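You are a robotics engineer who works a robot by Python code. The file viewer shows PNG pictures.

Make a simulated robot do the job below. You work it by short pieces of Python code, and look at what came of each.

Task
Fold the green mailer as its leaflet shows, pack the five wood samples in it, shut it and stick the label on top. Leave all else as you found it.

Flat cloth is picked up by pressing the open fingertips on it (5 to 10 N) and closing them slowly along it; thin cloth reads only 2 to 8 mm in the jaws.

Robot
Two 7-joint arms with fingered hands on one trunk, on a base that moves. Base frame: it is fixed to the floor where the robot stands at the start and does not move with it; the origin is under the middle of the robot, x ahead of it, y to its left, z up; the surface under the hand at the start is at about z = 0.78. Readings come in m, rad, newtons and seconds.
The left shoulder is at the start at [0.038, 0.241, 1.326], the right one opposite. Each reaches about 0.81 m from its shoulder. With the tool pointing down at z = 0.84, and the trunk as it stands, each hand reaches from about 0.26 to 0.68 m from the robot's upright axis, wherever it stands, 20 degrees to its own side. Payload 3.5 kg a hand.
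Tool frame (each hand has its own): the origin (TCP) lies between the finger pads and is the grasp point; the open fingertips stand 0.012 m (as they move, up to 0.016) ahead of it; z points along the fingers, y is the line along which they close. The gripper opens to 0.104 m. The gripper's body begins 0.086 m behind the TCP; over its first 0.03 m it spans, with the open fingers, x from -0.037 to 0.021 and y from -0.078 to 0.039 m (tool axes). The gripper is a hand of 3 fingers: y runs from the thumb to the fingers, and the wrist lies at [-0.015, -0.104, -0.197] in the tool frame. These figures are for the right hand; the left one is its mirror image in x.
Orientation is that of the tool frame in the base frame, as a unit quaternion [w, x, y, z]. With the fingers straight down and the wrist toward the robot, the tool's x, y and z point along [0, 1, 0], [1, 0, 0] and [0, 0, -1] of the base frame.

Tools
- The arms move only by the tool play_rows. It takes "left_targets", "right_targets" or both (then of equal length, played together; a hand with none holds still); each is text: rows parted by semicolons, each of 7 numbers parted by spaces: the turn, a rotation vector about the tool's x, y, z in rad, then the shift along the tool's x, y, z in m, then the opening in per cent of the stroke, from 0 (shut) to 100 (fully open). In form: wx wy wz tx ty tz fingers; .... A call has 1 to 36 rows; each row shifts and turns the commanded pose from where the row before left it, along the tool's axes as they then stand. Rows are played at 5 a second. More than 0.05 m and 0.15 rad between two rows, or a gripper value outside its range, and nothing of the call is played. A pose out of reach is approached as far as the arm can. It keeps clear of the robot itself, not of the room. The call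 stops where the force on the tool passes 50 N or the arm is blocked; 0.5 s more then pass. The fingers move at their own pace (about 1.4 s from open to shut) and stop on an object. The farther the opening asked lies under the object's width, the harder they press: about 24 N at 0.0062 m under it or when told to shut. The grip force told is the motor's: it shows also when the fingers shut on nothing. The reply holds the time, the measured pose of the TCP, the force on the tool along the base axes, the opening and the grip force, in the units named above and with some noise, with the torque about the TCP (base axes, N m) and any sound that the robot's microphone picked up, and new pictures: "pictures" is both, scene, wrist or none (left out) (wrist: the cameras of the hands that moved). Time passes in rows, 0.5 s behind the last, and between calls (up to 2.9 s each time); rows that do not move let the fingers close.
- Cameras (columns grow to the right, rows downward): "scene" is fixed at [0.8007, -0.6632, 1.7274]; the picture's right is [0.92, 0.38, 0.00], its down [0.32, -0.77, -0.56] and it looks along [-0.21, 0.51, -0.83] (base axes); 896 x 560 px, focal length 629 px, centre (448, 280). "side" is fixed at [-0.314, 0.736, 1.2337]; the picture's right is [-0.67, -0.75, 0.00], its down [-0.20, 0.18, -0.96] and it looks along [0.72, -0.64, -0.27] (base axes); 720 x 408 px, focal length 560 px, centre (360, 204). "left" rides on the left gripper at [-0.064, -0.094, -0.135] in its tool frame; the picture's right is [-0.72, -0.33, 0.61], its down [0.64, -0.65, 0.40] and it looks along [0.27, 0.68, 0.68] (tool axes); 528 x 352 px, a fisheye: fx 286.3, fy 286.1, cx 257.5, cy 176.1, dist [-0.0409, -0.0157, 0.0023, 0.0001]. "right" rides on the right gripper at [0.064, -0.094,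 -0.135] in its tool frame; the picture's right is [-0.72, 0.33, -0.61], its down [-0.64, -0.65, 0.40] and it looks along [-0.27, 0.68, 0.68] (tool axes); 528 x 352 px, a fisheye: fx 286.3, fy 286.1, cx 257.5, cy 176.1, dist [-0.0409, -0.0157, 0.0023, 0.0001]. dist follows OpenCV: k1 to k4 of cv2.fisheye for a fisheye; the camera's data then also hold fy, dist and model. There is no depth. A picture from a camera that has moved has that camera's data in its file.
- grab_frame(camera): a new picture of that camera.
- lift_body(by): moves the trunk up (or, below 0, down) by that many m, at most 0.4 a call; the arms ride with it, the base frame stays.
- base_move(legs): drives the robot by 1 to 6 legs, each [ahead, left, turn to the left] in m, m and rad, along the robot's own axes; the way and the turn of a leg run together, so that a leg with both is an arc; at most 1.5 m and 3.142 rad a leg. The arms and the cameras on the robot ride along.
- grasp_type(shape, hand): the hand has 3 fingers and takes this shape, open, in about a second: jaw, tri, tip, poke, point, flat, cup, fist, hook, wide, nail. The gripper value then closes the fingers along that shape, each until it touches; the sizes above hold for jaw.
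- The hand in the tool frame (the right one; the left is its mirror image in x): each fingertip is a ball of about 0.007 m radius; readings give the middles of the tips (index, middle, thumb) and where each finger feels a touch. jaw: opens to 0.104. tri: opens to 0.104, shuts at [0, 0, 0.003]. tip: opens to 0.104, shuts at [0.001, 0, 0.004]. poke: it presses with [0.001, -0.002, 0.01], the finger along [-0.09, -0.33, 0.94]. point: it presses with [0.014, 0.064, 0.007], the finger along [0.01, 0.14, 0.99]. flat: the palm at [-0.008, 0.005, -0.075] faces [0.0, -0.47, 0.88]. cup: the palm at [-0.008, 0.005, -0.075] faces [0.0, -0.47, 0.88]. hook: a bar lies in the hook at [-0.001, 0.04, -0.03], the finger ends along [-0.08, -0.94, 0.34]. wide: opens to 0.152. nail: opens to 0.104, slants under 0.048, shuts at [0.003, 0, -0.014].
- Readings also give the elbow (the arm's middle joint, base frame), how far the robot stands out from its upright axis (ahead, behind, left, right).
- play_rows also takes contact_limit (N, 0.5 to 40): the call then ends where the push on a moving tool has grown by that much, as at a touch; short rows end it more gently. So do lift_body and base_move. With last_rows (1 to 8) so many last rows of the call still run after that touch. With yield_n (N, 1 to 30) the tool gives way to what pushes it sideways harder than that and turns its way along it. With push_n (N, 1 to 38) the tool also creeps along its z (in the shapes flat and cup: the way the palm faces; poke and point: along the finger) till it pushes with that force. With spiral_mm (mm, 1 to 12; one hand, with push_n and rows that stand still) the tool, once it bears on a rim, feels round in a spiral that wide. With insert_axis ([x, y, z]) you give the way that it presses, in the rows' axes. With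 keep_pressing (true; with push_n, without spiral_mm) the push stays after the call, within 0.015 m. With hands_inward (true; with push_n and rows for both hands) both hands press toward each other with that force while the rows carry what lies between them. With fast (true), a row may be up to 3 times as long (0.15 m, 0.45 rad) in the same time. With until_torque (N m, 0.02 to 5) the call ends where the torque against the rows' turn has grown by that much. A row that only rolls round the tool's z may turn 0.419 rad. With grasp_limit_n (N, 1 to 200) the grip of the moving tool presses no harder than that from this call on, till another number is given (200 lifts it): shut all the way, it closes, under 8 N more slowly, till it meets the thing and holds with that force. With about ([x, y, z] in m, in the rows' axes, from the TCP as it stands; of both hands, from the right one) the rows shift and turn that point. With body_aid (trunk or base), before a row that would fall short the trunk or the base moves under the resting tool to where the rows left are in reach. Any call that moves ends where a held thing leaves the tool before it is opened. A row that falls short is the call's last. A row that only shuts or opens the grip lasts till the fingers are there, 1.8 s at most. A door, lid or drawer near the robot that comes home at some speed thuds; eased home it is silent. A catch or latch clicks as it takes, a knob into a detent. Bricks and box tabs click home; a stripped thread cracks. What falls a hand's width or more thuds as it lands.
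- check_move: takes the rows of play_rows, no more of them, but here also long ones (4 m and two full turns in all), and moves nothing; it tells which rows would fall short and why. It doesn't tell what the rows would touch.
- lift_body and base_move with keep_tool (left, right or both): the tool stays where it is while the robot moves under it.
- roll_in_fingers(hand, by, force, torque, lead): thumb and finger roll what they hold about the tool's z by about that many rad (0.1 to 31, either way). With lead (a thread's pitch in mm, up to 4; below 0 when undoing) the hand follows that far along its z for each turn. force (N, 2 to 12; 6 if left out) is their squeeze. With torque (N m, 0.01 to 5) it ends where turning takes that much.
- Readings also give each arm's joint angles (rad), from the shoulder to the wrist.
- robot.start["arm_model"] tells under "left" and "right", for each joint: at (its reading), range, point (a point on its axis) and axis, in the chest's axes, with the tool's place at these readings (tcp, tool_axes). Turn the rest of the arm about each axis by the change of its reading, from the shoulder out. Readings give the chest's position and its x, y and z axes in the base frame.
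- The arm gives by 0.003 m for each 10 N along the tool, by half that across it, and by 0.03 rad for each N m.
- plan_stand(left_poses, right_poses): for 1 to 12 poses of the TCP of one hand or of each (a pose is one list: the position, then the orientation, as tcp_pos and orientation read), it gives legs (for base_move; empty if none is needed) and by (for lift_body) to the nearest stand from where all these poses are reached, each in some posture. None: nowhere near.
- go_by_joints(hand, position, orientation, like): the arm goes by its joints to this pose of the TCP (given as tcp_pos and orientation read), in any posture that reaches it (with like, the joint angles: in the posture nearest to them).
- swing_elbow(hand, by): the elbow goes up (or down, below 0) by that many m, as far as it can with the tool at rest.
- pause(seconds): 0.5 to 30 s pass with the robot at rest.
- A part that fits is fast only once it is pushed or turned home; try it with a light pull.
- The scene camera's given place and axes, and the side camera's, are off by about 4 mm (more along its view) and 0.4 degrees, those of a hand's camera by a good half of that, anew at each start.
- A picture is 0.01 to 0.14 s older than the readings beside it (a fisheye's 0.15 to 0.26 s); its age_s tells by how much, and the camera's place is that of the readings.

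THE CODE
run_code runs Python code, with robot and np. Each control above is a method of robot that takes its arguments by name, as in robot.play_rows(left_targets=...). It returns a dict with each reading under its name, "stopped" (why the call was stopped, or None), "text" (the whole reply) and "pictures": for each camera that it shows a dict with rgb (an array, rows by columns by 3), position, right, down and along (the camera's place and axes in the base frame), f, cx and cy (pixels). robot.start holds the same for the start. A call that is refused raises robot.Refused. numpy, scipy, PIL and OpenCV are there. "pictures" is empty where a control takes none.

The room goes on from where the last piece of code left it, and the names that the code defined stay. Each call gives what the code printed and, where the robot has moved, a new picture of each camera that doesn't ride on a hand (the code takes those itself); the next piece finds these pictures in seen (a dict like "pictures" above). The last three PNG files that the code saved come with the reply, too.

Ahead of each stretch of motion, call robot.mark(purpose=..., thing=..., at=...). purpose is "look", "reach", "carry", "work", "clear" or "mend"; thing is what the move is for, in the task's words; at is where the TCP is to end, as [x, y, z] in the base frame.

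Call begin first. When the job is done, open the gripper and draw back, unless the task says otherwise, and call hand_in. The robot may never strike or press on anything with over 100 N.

Request:
begin()

```text
The code runs in /workdir/runs/start0.
clock: 0.0
left_tcp_pos: [0.473, -0.0026, 1.131]
left_orientation: [0.0, 0.708, 0.707, 0.0]
left_wrist_force: [-0.6, 0.2, 0.3]
left_torque: [0.01, 0.01, 0.02]
left_grip_width: 0.1037
left_gripper_force: 0.1
left_shape: jaw
left_fingertips: [[-0.0064, 0.0577, 0.0027], [0.0113, 0.059, 0.0042], [0.0, -0.0583, 0.0021]]
left_joint angles: [0.906, -0.054, -0.775, 1.824, 0.119, -2.009, 0.822]
left_elbow: [0.2767, 0.2038, 1.1449]
right_tcp_pos: [0.3127, -0.3818, 0.949]
right_orientation: [0.0, 0.706, 0.708, 0.0]
right_wrist_force: [-0.6, -0.6, -0.3]
right_torque: [-0.01, -0.01, 0.0]
right_grip_width: 0.1036
right_gripper_force: 0.1
right_shape: jaw
right_fingertips: [[0.0063, 0.0578, 0.0021], [-0.0111, 0.0594, 0.0043], [-0.0002, -0.0587, 0.002]]
right_joint angles: [-0.667, 0.935, 0.286, 2.288, 0.571, -0.937, 0.522]
right_elbow: [-0.0574, -0.4874, 1.1758]
trunk travel left (down, up): [-0.421, 0.333]
robot x, y, heading: [0.0048, -0.0032, -0.003]
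stands out: [0.549, 0.24, 0.302, 0.564]
chest position: [0.0184, 0.0004, 1.3273]
chest axes: [[0.9987, 0.0, -0.0511], [0.0, 1.0, 0.0], [0.0511, 0.0, 0.9987]]
at 0 s; pictures: scene, side
```

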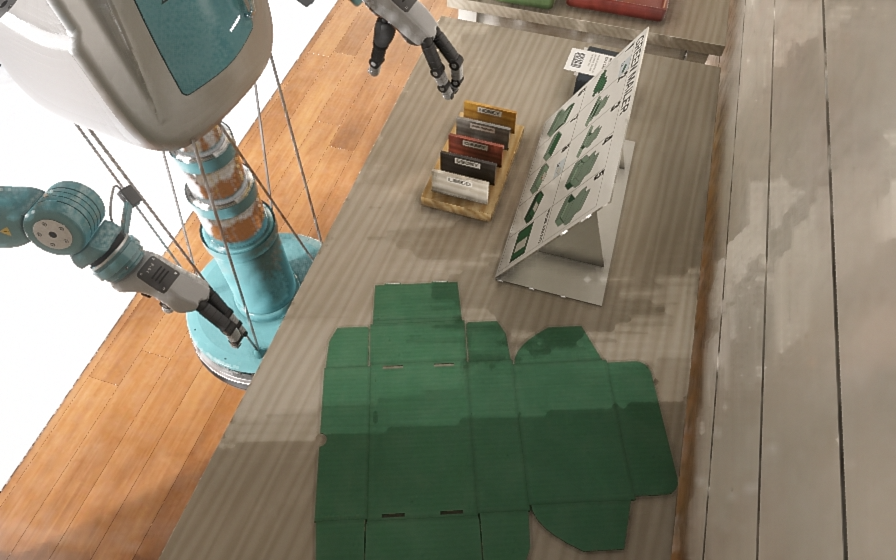

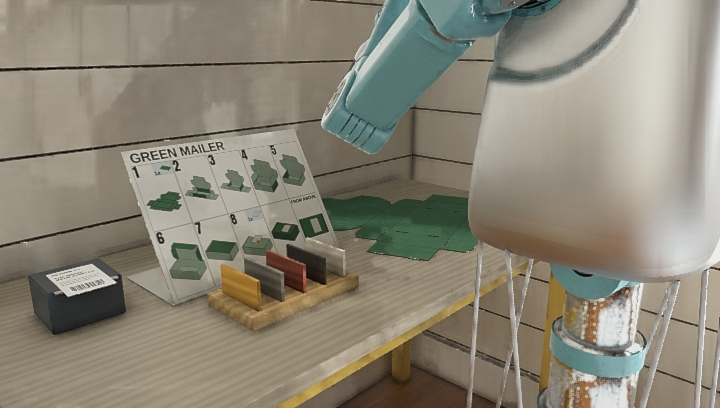

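```python
from PIL import Image
import os
print(os.getcwd())
print(robot.start.keys())
print(robot.start["arm_model"])
def save(p,name,scale=1,crop=None):
    im=Image.fromarray(p['rgb'])
    if crop: im=im.crop(crop)
    if scale!=1: im=im.resize((int(im.width*scale),int(im.height*scale)),Image.LANCZOS)
    im.save(name)
P={}
for c in ['scene','side','left','right']:
    r=robot.grab_frame(camera=c)
    P[c]=r['pictures'][c]
    print(c,{k:v for k,v in P[c].items() if k!='rgb'})
save(P['left'],'l.png',2); save(P['right'],'r.png',2); save(P['side'],'s.png',4,(110,110,370,340))
```

```text
/workdir/runs/start0
dict_keys(['stopped', 'text', 'clock', 'left_tcp_pos', 'left_orientation', 'left_wrist_force', 'left_torque', 'left_grip_width', 'left_gripper_force', 'left_shape', 'left_fingertips', 'left_joint angles', 'left_elbow', 'right_tcp_pos', 'right_orientation', 'right_wrist_force', 'right_torque', 'right_grip_width', 'right_gripper_force', 'right_shape', 'right_fingertips', 'right_joint angles', 'right_elbow', 'trunk travel left (down, up)', 'robot x, y, heading', 'stands out', 'chest position', 'chest axes', 'pictures', 'arm_model'])
{'left': {'at': [0.906, -0.05376, -0.77562, 1.82422, 0.11938, -2.0094, 0.82222], 'range': [[-1.15192, 2.96706], [-0.40143, 2.56563], [-2.56563, 2.56563], [0.03491, 2.51327], [-2.86234, 2.86234], [-2.00713, 2.00713], [-3.00197, 3.00197]], 'point': [[0.02, 0.1735, 0.0], [0.02, 0.2405, 0.0], [0.0911, 0.2357, -0.0557], [0.2688, 0.2042, -0.169], [0.3115, 0.1386, -0.1177], [0.3495, 0.013, 0.0188], [0.3848, 0.013, -0.0234]], 'axis': [[0.0, -1.0, 0.0], [0.6169, 0.0, 0.787], [-0.7859, 0.0538, 0.616], [-0.4622, -0.7129, -0.5274], [-0.2006, 0.6634, -0.7209], [-0.5617, -0.6808, -0.4702], [-0.6415, -0.0005, 0.7671]], 'slides': [False, False, False, False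, False, False, False], 'tcp': [0.4638, -0.002, -0.1729], 'tool_axes': [[-0.0005, 1.0, 0.0003], [0.9987, 0.0004, 0.0507], [0.0507, 0.0003, -0.9987]]}, 'right': {'at': [-0.66741, 0.93585, 0.28693, 2.289, 0.57107, -0.93777, 0.52255], 'range': [[-1.15192, 2.96706], [-0.40143, 2.56563], [-2.56563, 2.56563], [0.03491, 2.51327], [-2.86234, 2.86234], [-2.00713, 2.00713], [-3.00197, 3.00197]], 'point': [[0.02, -0.1735, 0.0], [0.02, -0.2405, 0.0], [-0.0132, -0.3134, -0.0422], [-0.065, -0.4882, -0.1524], [0.0254, -0.4728, -0.1709], [0.1987, -0.3965, -0.1719], [0.234, -0.3964, -0.2141]], 'axis': [[0.0, -1.0, 0.0], [-0.7854, 0.0, 0.6189], [-0.3672, -0.8051, -0.4659], [0.2556, -0.5689, 0.7817], [0.915, 0.4033, -0.0056], [0.3837, -0.8661, 0.3205], [0.6416, 0.0004, -0.767]], 'slides': [False, False, False, False, False, False, False], 'tcp': [0.313, -0.3813, -0.3636], 'tool_axes': [[-0.0011, 1.0, -0.0004], [0.9987, 0.0011, 0.0508], [0.0508, -0.0003, -0.9987]]}}
scene {'position': array([ 0.8007, -0.6632,  1.7274]), 'right': array([0.9233, 0.384 , 0.    ]), 'down': array([ 0.3192, -0.7677, -0.5557]), 'along': array([-0.2134,  0.5131, -0.8314]), 'f': 628.9, 'cx': 448.0, 'cy': 280.0, 'age_s': 0.12}
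side {'position': array([-0.314 ,  0.736 ,  1.2337]), 'right': array([-0.6664, -0.7456,  0.    ]), 'down': array([-0.2   ,  0.1788, -0.9634]), 'along': array([ 0.7183, -0.642 , -0.2682]), 'f': 560.5, 'cx': 360.0, 'cy': 204.0, 'age_s': 0.136}
left {'position': array([ 0.3788, -0.0657,  1.2672]), 'right': array([-0.325 , -0.7194, -0.6138]), 'down': array([-0.6526,  0.6404, -0.4051]), 'along': array([ 0.6845,  0.269 , -0.6776]), 'f': 286.3, 'cx': 257.5, 'cy': 176.1, 'fy': 286.1, 'dist': array([-0.0409, -0.0157,  0.0023,  0.0001]), 'model': 'fisheye', 'age_s': 0.203}
right {'position': array([ 0.2185, -0.3183,  1.0828]), 'right': array([ 0.3269, -0.7192,  0.6132]), 'down': array([-0.6528, -0.641 , -0.4038]), 'along': array([ 0.6834, -0.2683, -0.679 ]), 'f': 286.3, 'cx': 257.5, 'cy': 176.1, 'fy': 286.1, 'dist': array([-0.0409, -0.0157,  0.0023,  0.0001]), 'model': 'fisheye', 'age_s': 0.215}
at 0 s; pictures: l.png, r.png, s.png
```

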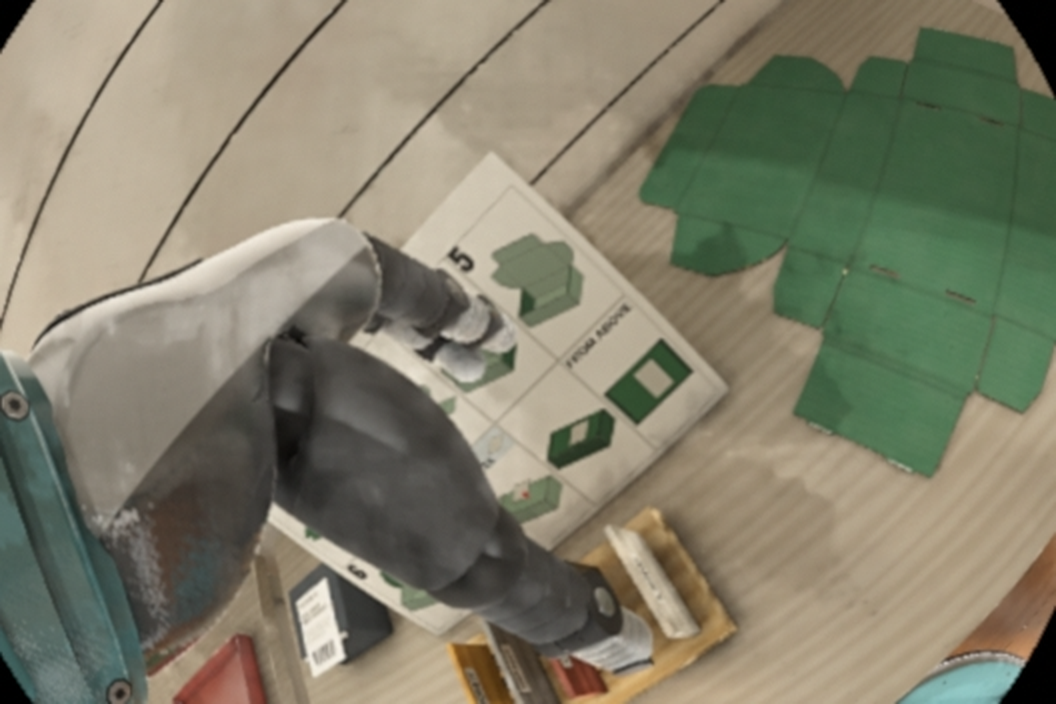

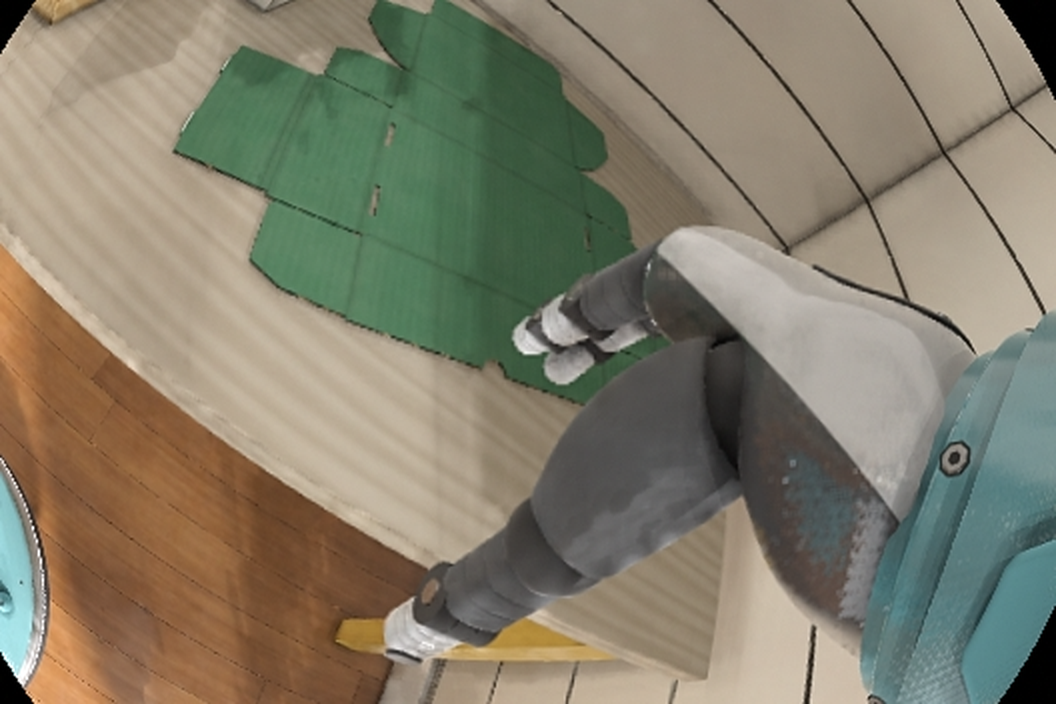

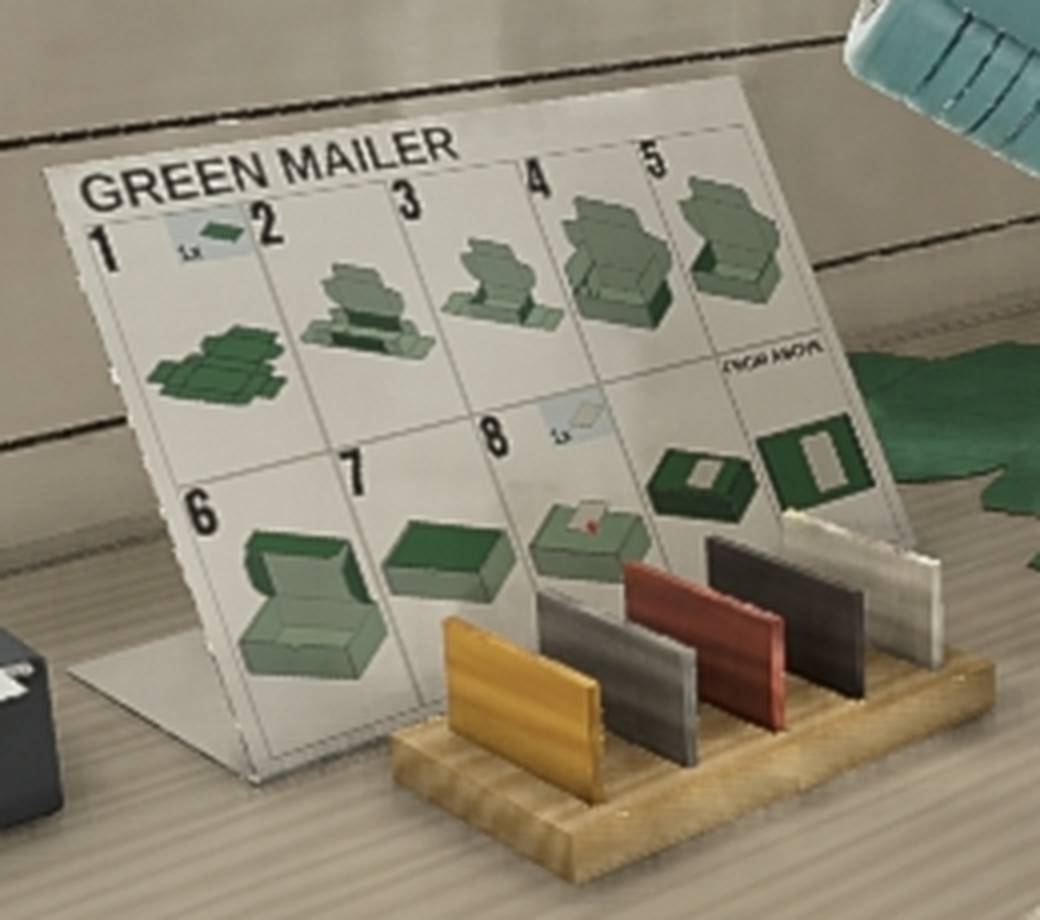

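```python
import cv2, time
from scipy.spatial.transform import Rotation as Rot
def avg(c,n=8):
    ps=[robot.grab_frame(camera=c)['pictures'][c] for i in range(n)]
    p=dict(ps[-1]); p['rgb']=np.mean([q['rgb'].astype(float) for q in ps],0).round().astype(np.uint8)
    return p
def proj(p,X):
    X=np.asarray(X,float); d=X-p['position']
    x=d@p['right']; y=d@p['down']; z=d@p['along']
    if p.get('model')=='fisheye':
        r=np.hypot(x,y); th=np.arctan2(r,z); k=p['dist']
        thd=th*(1+k[0]*th**2+k[1]*th**4+k[2]*th**6+k[3]*th**8)
        s=thd/np.maximum(r,1e-9)
        u=p['cx']+p['f']*x*s; v=p['cy']+p['fy']*y*s
        u=np.where(th>1.35,-1000,u)
        return np.stack([u,v],-1)
    return np.stack([p['cx']+p['f']*x/z,p['cy']+p['f']*y/z],-1)
def ray(p,u,v):
    if p.get('model')=='fisheye':
        x=(u-p['cx'])/p['f']; y=(v-p['cy'])/p['fy']; thd=np.hypot(x,y); k=p['dist']; th=thd
        for i in range(30): th=thd/(1+k[0]*th**2+k[1]*th**4+k[2]*th**6+k[3]*th**8)
        s=np.sin(th)/max(thd,1e-9)
        d=x*s*p['right']+y*s*p['down']+np.cos(th)*p['along']
    else:
        d=(u-p['cx'])/p['f']*p['right']+(v-p['cy'])/p['f']*p['down']+p['along']
    return d/np.linalg.norm(d)
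def onz(p,u,v,z):
    d=ray(p,u,v); return p['position']+d*(z-p['position'][2])/d[2]
def tri(obs):
    A=np.zeros((3,3)); b=np.zeros(3)
    for p,u,v in obs:
        d=ray(p,u,v); M=np.eye(3)-np.outer(d,d); A+=M; b+=M@p['position']
    X=np.linalg.solve(A,b)
    return X,[np.round(proj(p,X)-[u,v],1) for p,u,v in obs]
def ortho(p,z,x0,x1,y0,y1,res=0.001,grid=0.05):
    # picture: up = +x, left = +y
    xs=np.arange(x1,x0,-res); ys=np.arange(y1,y0,-res)
    X,Y=np.meshgrid(xs,ys,indexing='ij')
    uv=proj(p,np.stack([X,Y,np.full_like(X,z)],-1)).astype(np.float32)
    im=cv2.remap(p['rgb'],uv[...,0],uv[...,1],cv2.INTER_CUBIC)
    if grid:
        for x in np.arange(np.ceil(x0/grid)*grid,x1,grid):
            r=int(round((x1-x)/res)); cv2.line(im,(0,r),(12,r),(255,255,0),1); cv2.putText(im,'%.2f'%x,(14,r+4),0,0.4,(255,255,0),1)
        for y in np.arange(np.ceil(y0/grid)*grid,y1,grid):
            c=int(round((y1-y)/res)); cv2.line(im,(c,0),(c,12),(255,255,0),1); cv2.putText(im,'%.2f'%y,(c-18,24),0,0.4,(255,255,0),1)
        for x in np.arange(np.ceil(x0/grid)*grid,x1,grid):
            for y in np.arange(np.ceil(y0/grid)*grid,y1,grid):
                cv2.circle(im,(int(round((y1-y)/res)),int(round((x1-x)/res))),1,(255,255,0),-1)
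    return im
def png(a,name): Image.fromarray(a).save(name)
t=time.time()
P0={c:avg(c,8) for c in ['scene','side','left','right']}
print(time.time()-t)
png(ortho(P0['scene'],0.78,0.2,1.1,-0.85,0.55,0.001),'o1.png')
png(ortho(P0['right'],0.78,0.3,1.05,-0.85,-0.05,0.0008),'o2.png')
png(ortho(P0['left'],0.78,0.3,1.05,-0.85,-0.05,0.0008),'o3.png')
import subprocess; print(subprocess.getoutput('date -u'))
```

```text
25.073514938354492
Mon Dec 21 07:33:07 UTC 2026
at 0 s; pictures: o1.png, o2.png, o3.png
```

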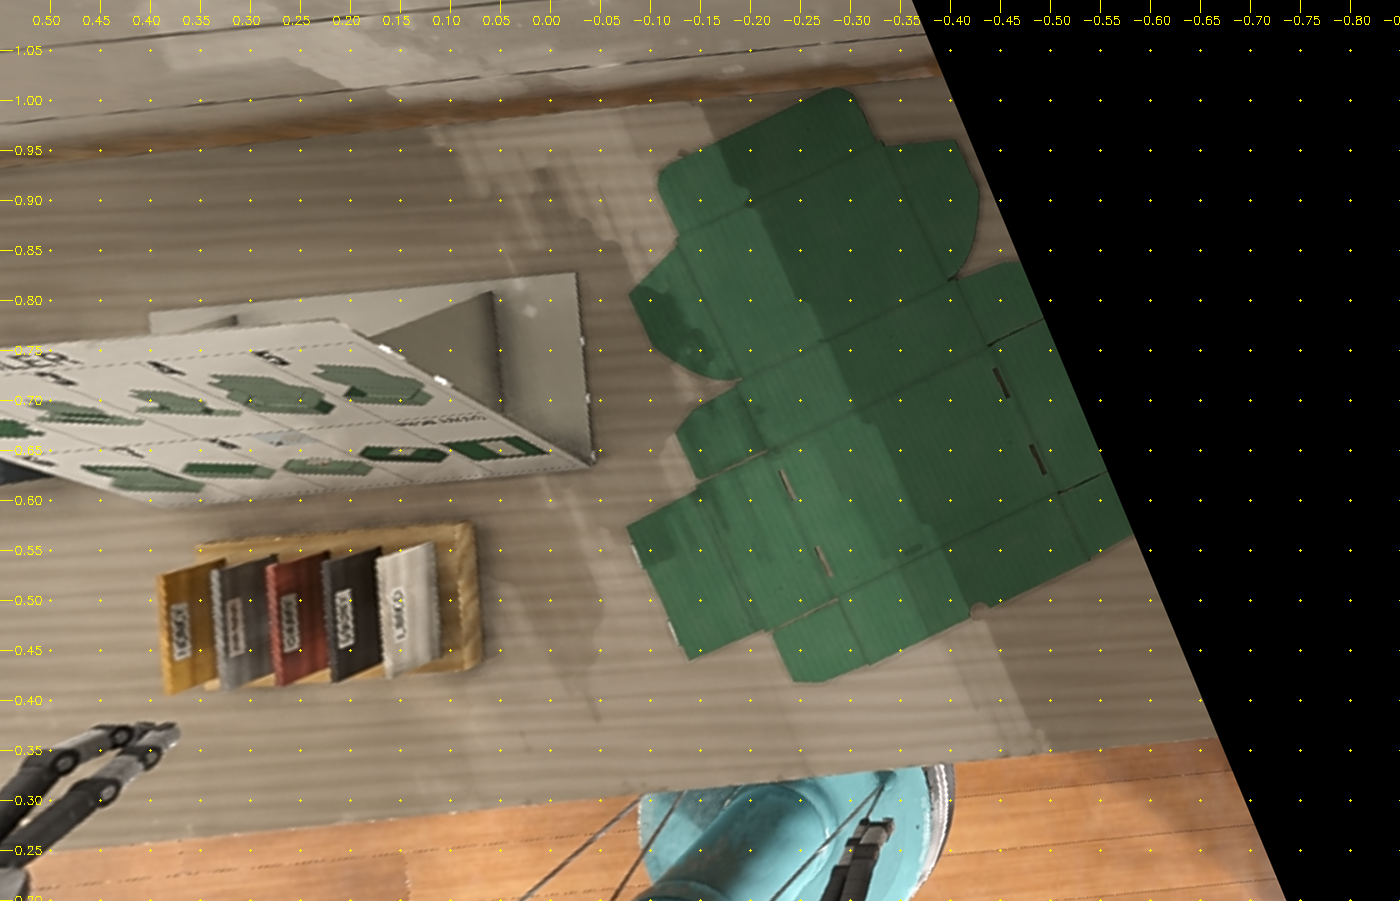

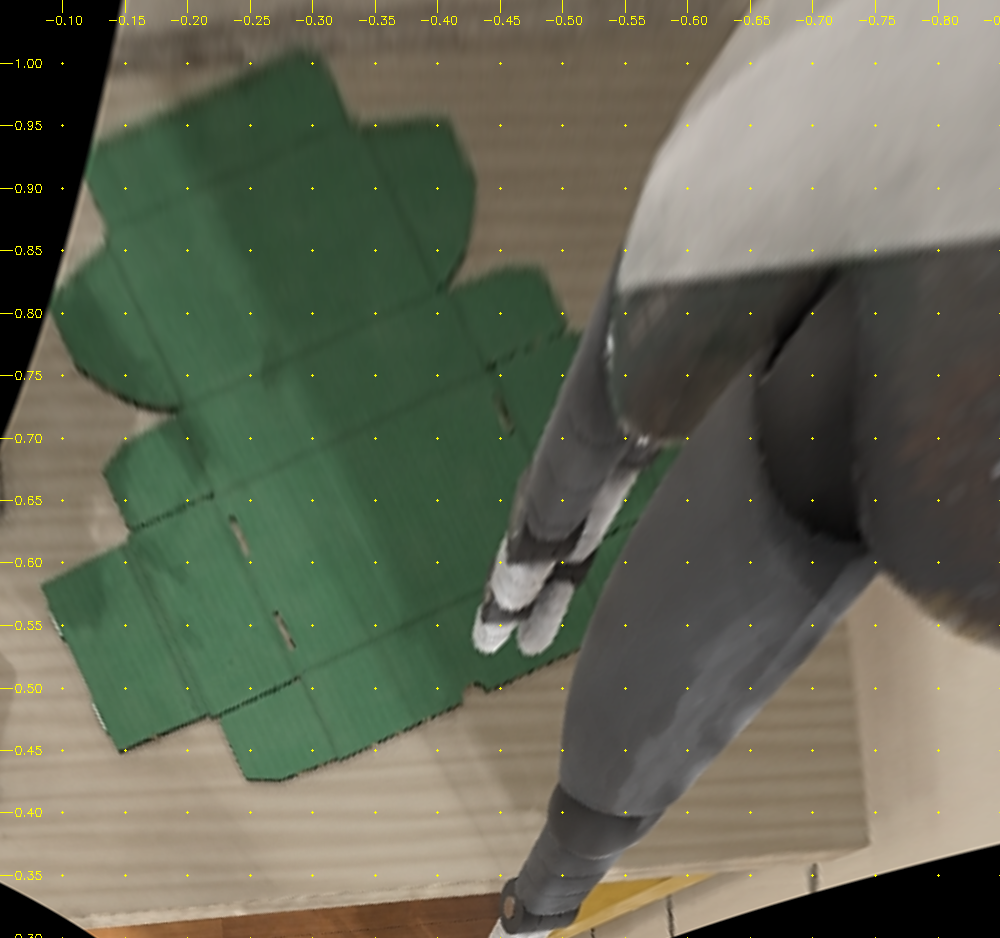

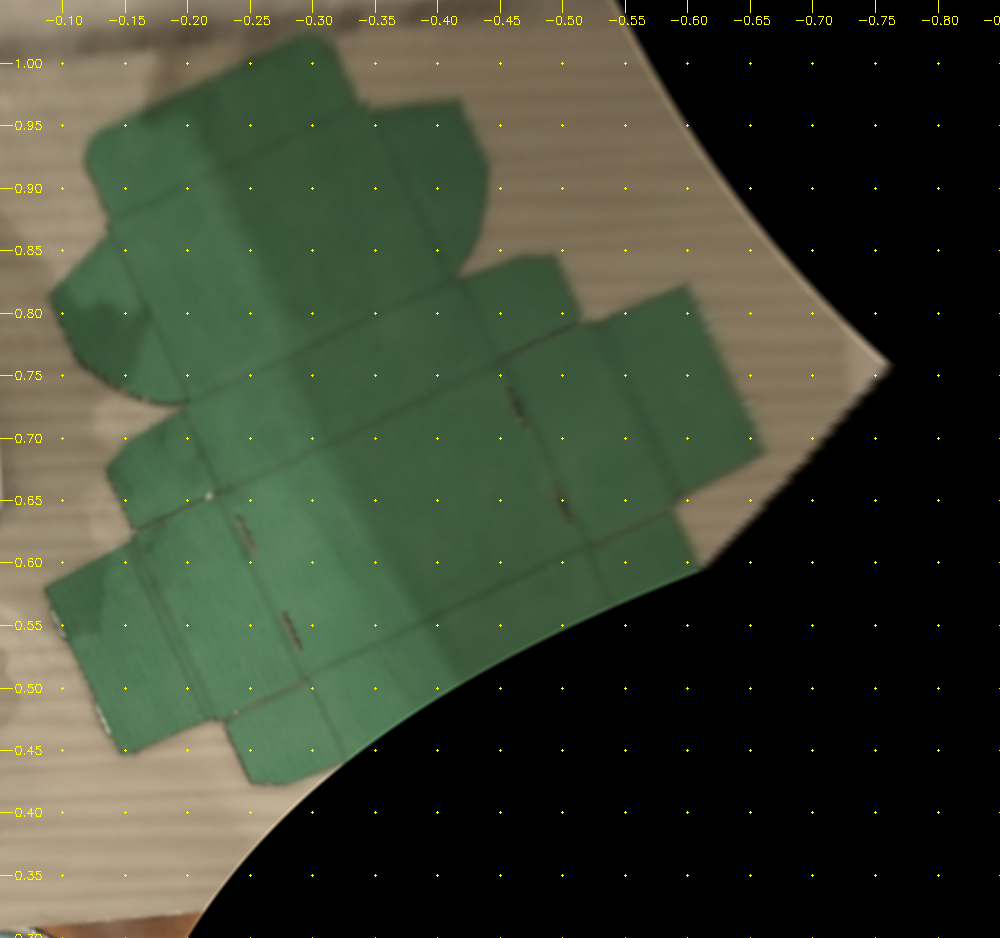

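```python
TL,e=tri([(P0['side'],121.5,152),(P0['scene'],648,27)]);print(TL,e)
TR,e=tri([(P0['side'],294.5,129),(P0['scene'],609,204),(P0['left'],246,76)]);print(TR,e)
BR,e=tri([(P0['scene'],497,277),(P0['left'],364,194.5)]);print(BR,e)
BL,e=tri([(P0['side'],174,306),(P0['left'],220,317)]);print(BL,e)
def planeview(p,O,U,V,w,h,m=0.02):
    a,b=np.meshgrid(np.linspace(-m,1+m,w),np.linspace(-m,1+m,h))
    X=O+a[...,None]*U+b[...,None]*V
    uv=proj(p,X).astype(np.float32)
    return cv2.remap(p['rgb'],uv[...,0],uv[...,1],cv2.INTER_CUBIC)
for c in ['side','scene','left']:
    png(planeview(P0[c],TL,TR-TL,BR-TR,1500,1050),'lf_%s.png'%c)
```

```text
[0.74629209 0.38318043 1.0503657 ] [array([-1.2, -1.2]), array([-1.1,  1.5])]
[ 0.78673645 -0.03774415  1.04802024] [array([-0.2, -0.3]), array([-0.2,  0.2]), array([0.1, 0.2])]
[ 0.63789101 -0.04897133  0.79242916] [array([-1.3,  0.8]), array([-1.4, -0.1])]
[0.6029549  0.36805723 0.78290585] [array([0.2, 0.1]), array([-0.2, -0.1])]
at 0 s; pictures: lf_side.png, lf_scene.png, lf_left.png
```

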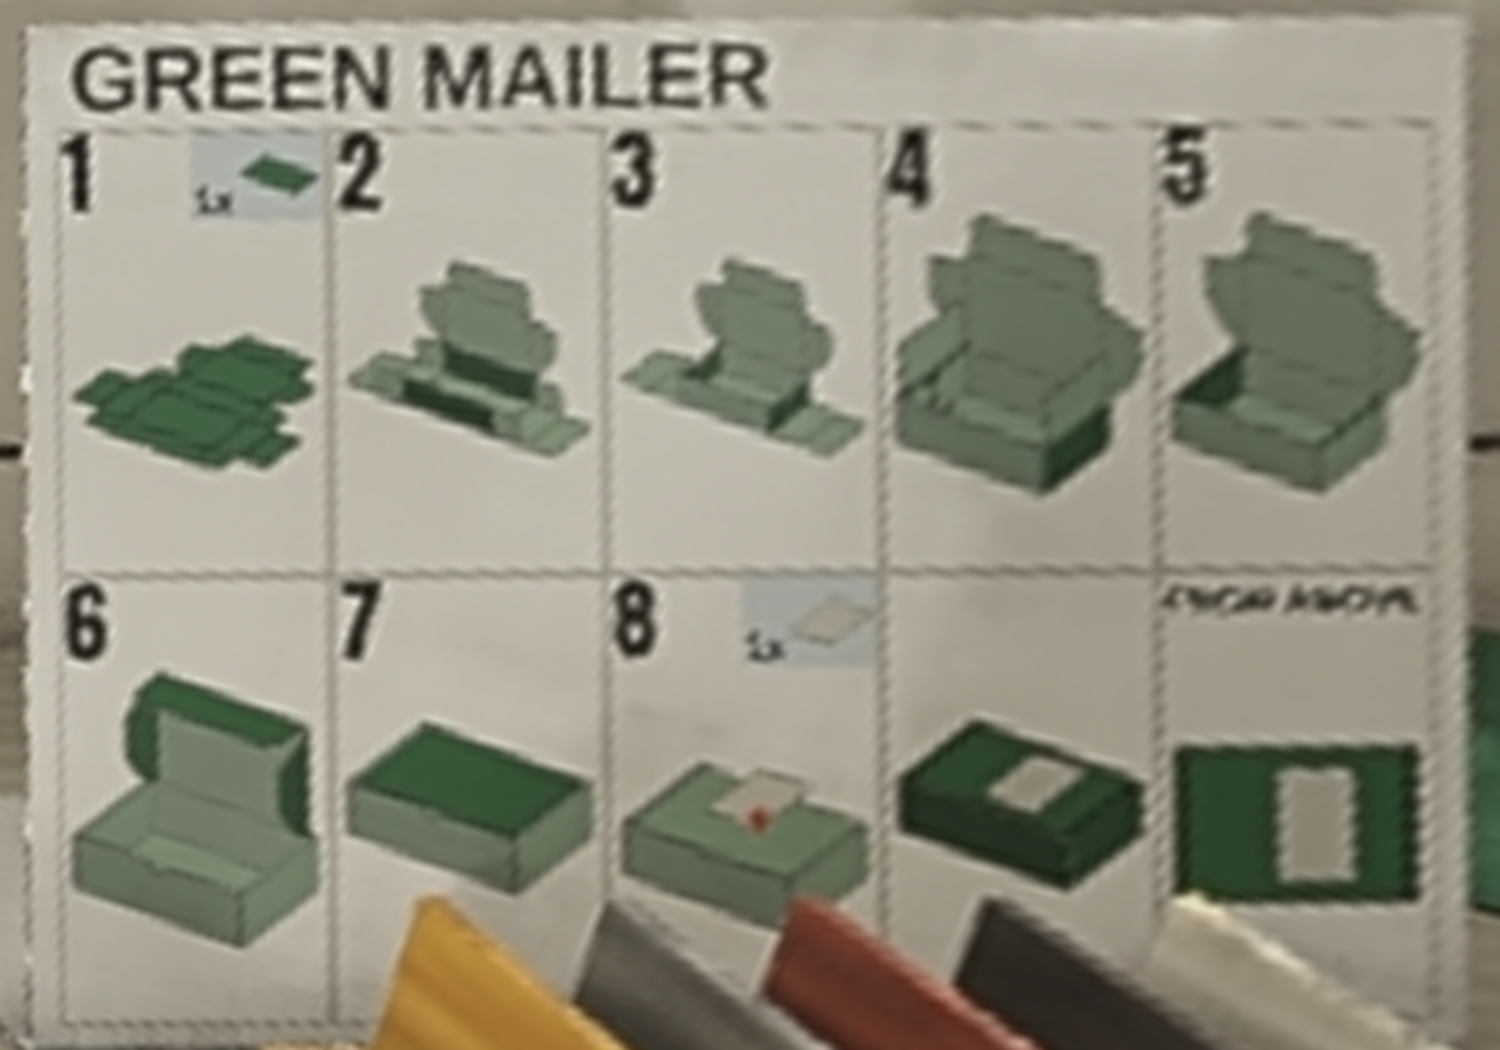

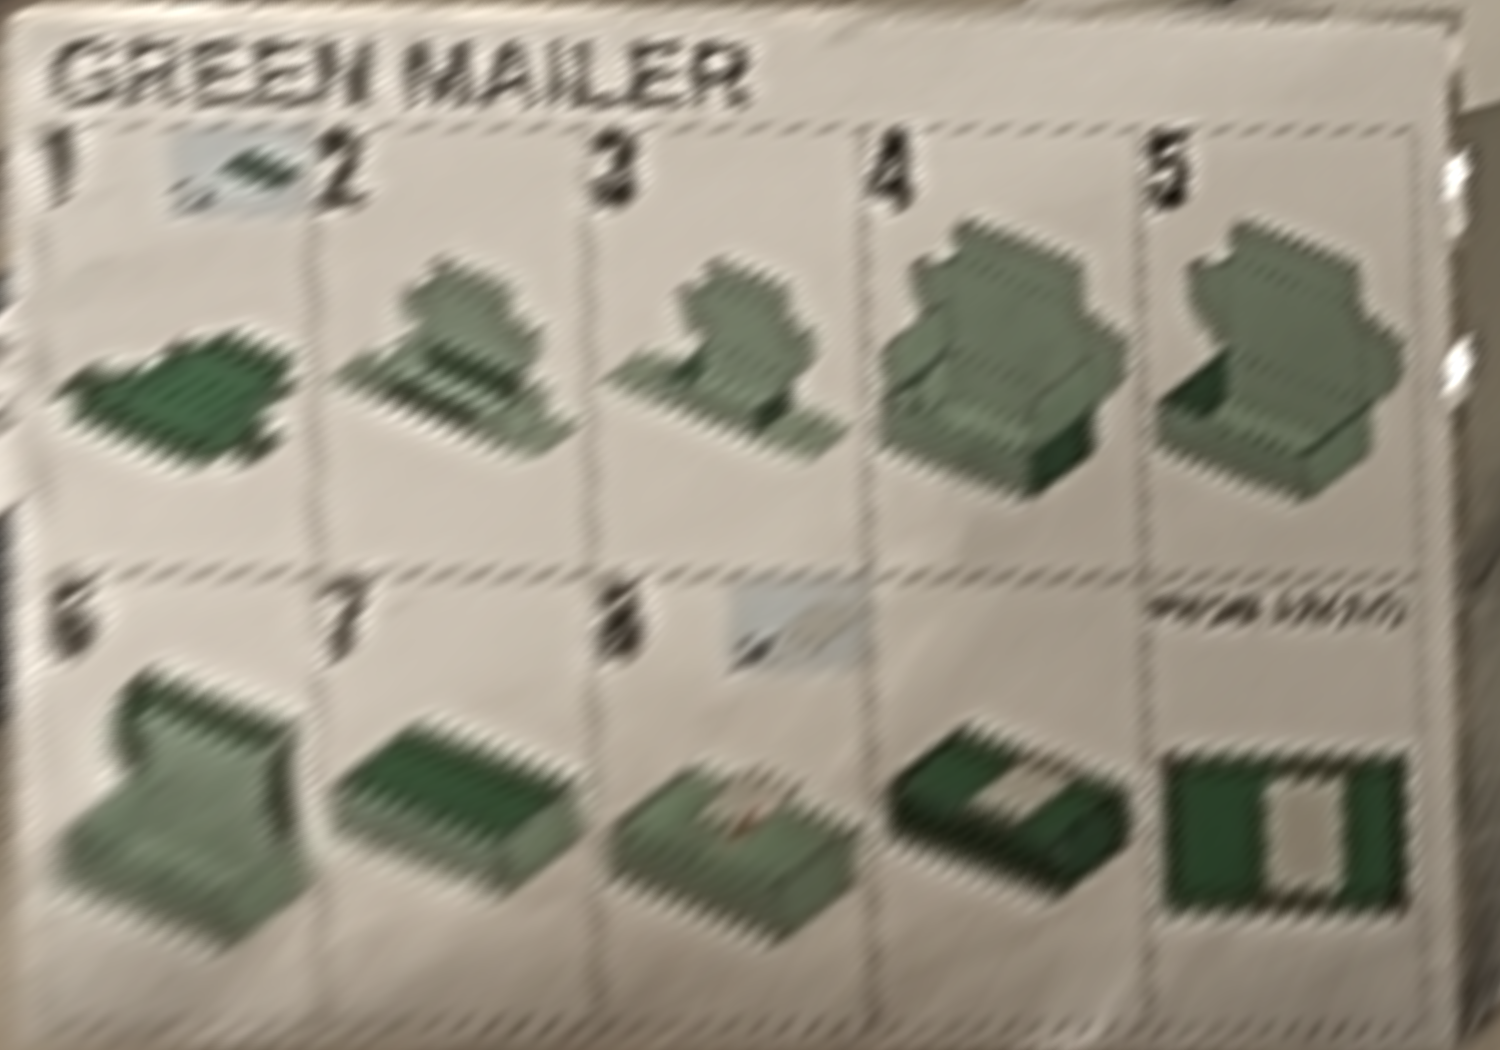

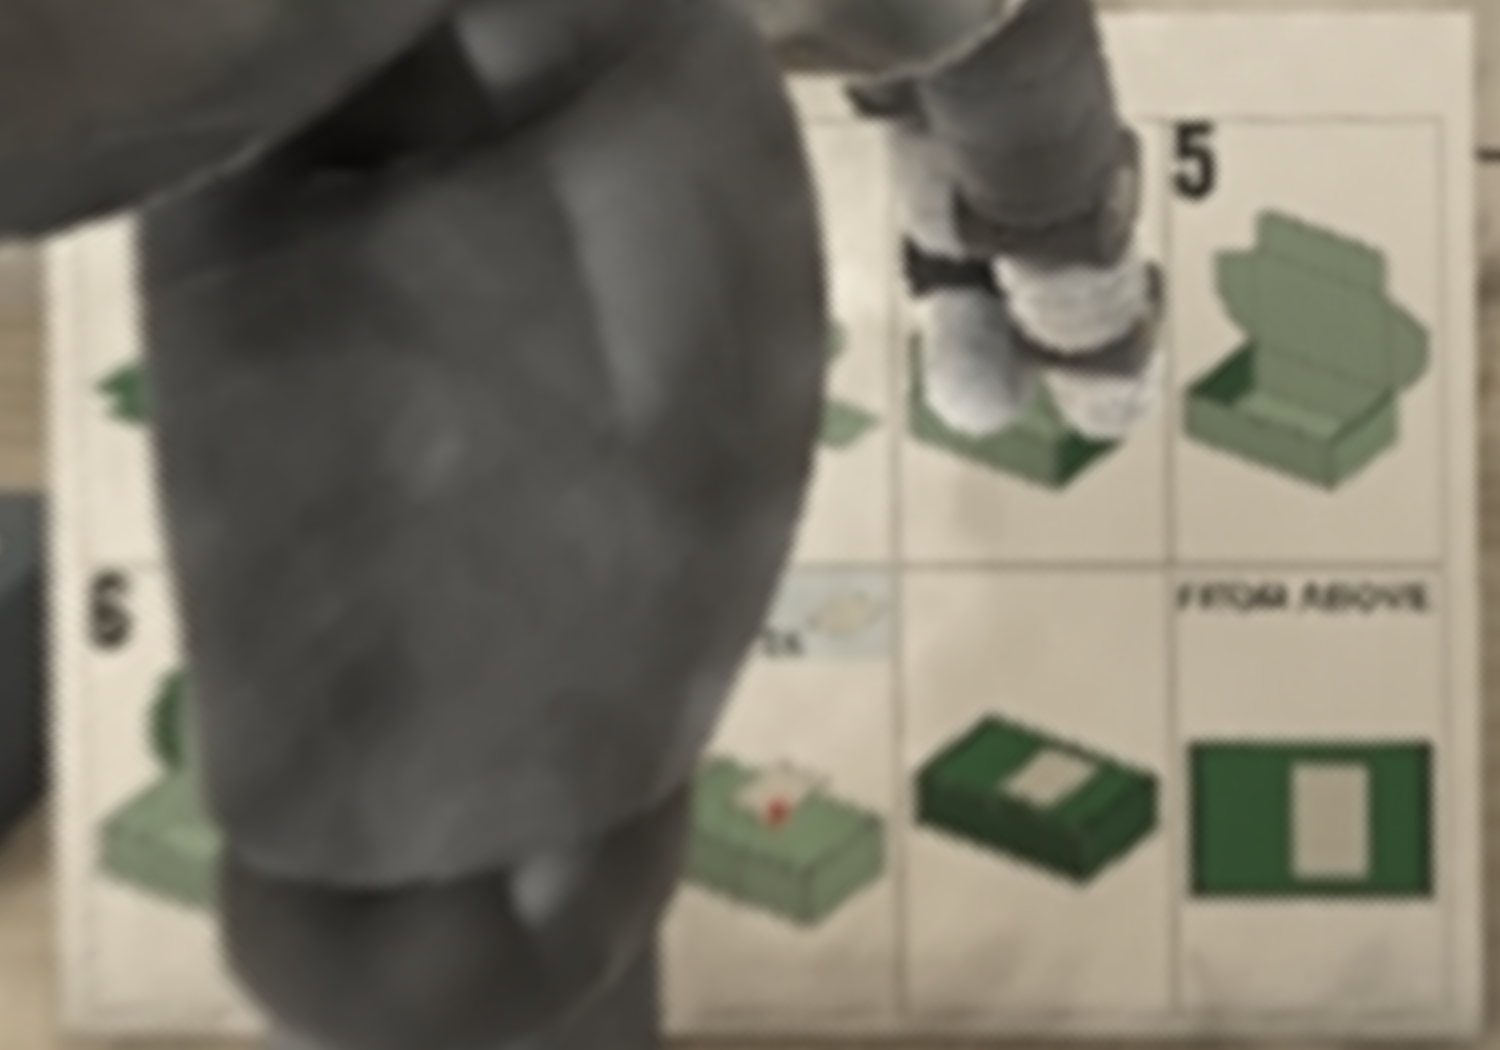

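```python
class BoxF:
    # u: to the right as seen from the front, v: toward the lid, w: up from the table
    def __init__(s,x,y,deg,z=0.78):
        s.o=np.array([x,y,z]); s.deg=deg; a=np.radians(deg)
        s.v=np.array([np.cos(a),np.sin(a),0]); s.u=np.array([np.sin(a),-np.cos(a),0]); s.w=np.array([0,0,1.])
        s.R=np.stack([s.u,s.v,s.w],1)
    def W(s,p): return s.o+np.asarray(p,float)@s.R.T
    def B(s,X): return (np.asarray(X,float)-s.o)@s.R
def bview(p,B,w,u0,u1,v0,v1,res=0.0005,grid=0.05,gain=1.0):
    us=np.arange(u0,u1,res); vs=np.arange(v1,v0,-res)
    V,U=np.meshgrid(vs,us,indexing='ij')
    uv=proj(p,B.W(np.stack([U,V,np.full_like(U,w)],-1))).astype(np.float32)
    im=cv2.remap(p['rgb'],uv[...,0],uv[...,1],cv2.INTER_CUBIC)
    im=np.clip(im.astype(float)*gain,0,255).astype(np.uint8)
    if grid:
        for v in np.arange(np.ceil(v0/grid)*grid,v1,grid):
            r=int(round((v1-v)/res)); cv2.putText(im,'%.2f'%v,(2,r+4),0,0.4,(255,255,0),1)
            for u in np.arange(np.ceil(u0/grid)*grid,u1,grid):
                cv2.circle(im,(int(round((u-u0)/res)),r),1,(255,255,0),-1)
        for u in np.arange(np.ceil(u0/grid)*grid,u1,grid):
            cv2.putText(im,'%.2f'%u,(int(round((u-u0)/res))-18,14),0,0.4,(255,255,0),1)
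    return im
B=BoxF(0.629,-0.363,25.2)
for c in ['scene','right','left']:
    png(bview(P0[c],B,0.003,-0.3,0.3,-0.2,0.42,gain=1.6),'b_%s.png'%c)
```

```text
at 0 s; pictures: b_scene.png, b_right.png, b_left.png
```

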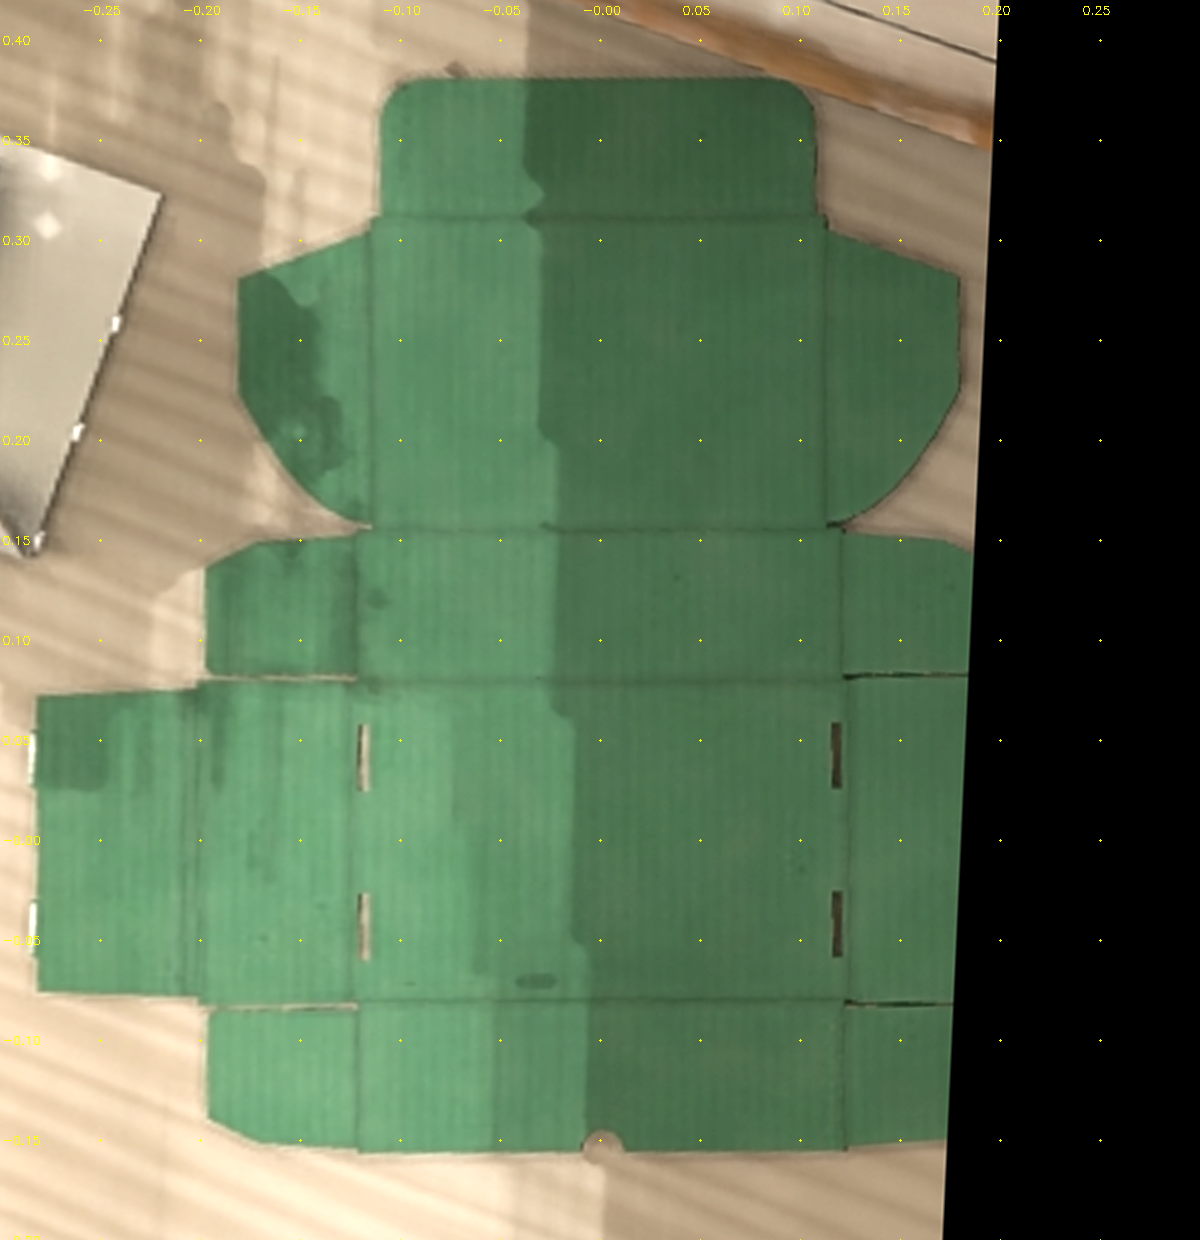

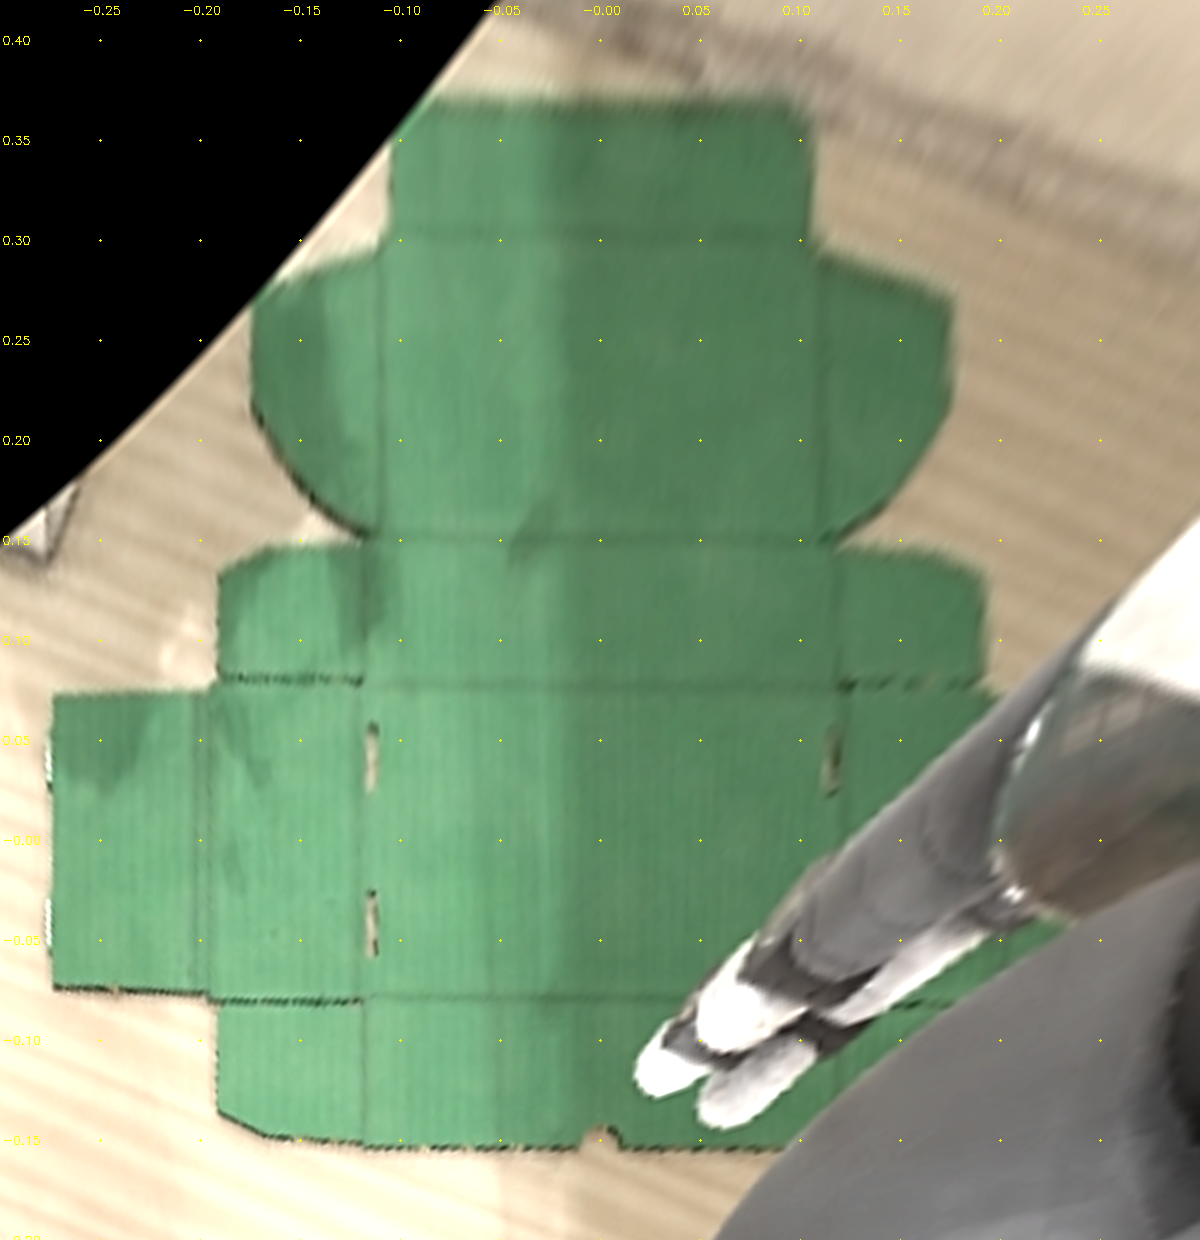

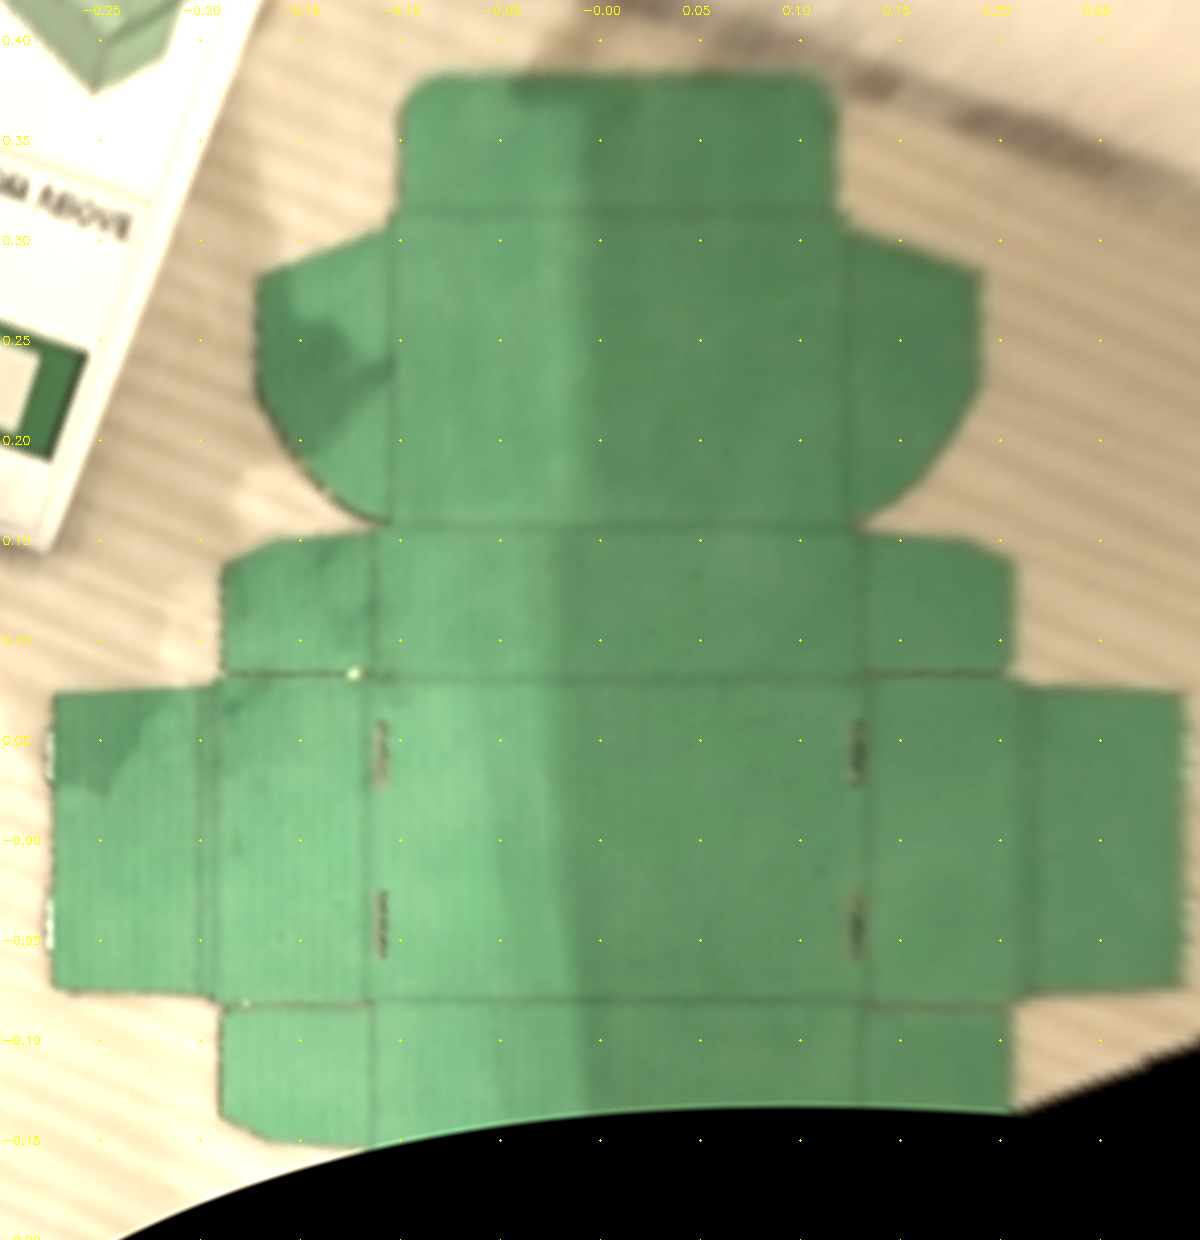

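```python
save(P0['side'],'a.png',3,(300,60,720,408))
save(P0['right'],'b.png',3,(150,0,528,352))
save(P0['scene'],'c.png',3,(0,0,480,400))
```

```text
at 0 s; pictures: a.png, b.png, c.png
```

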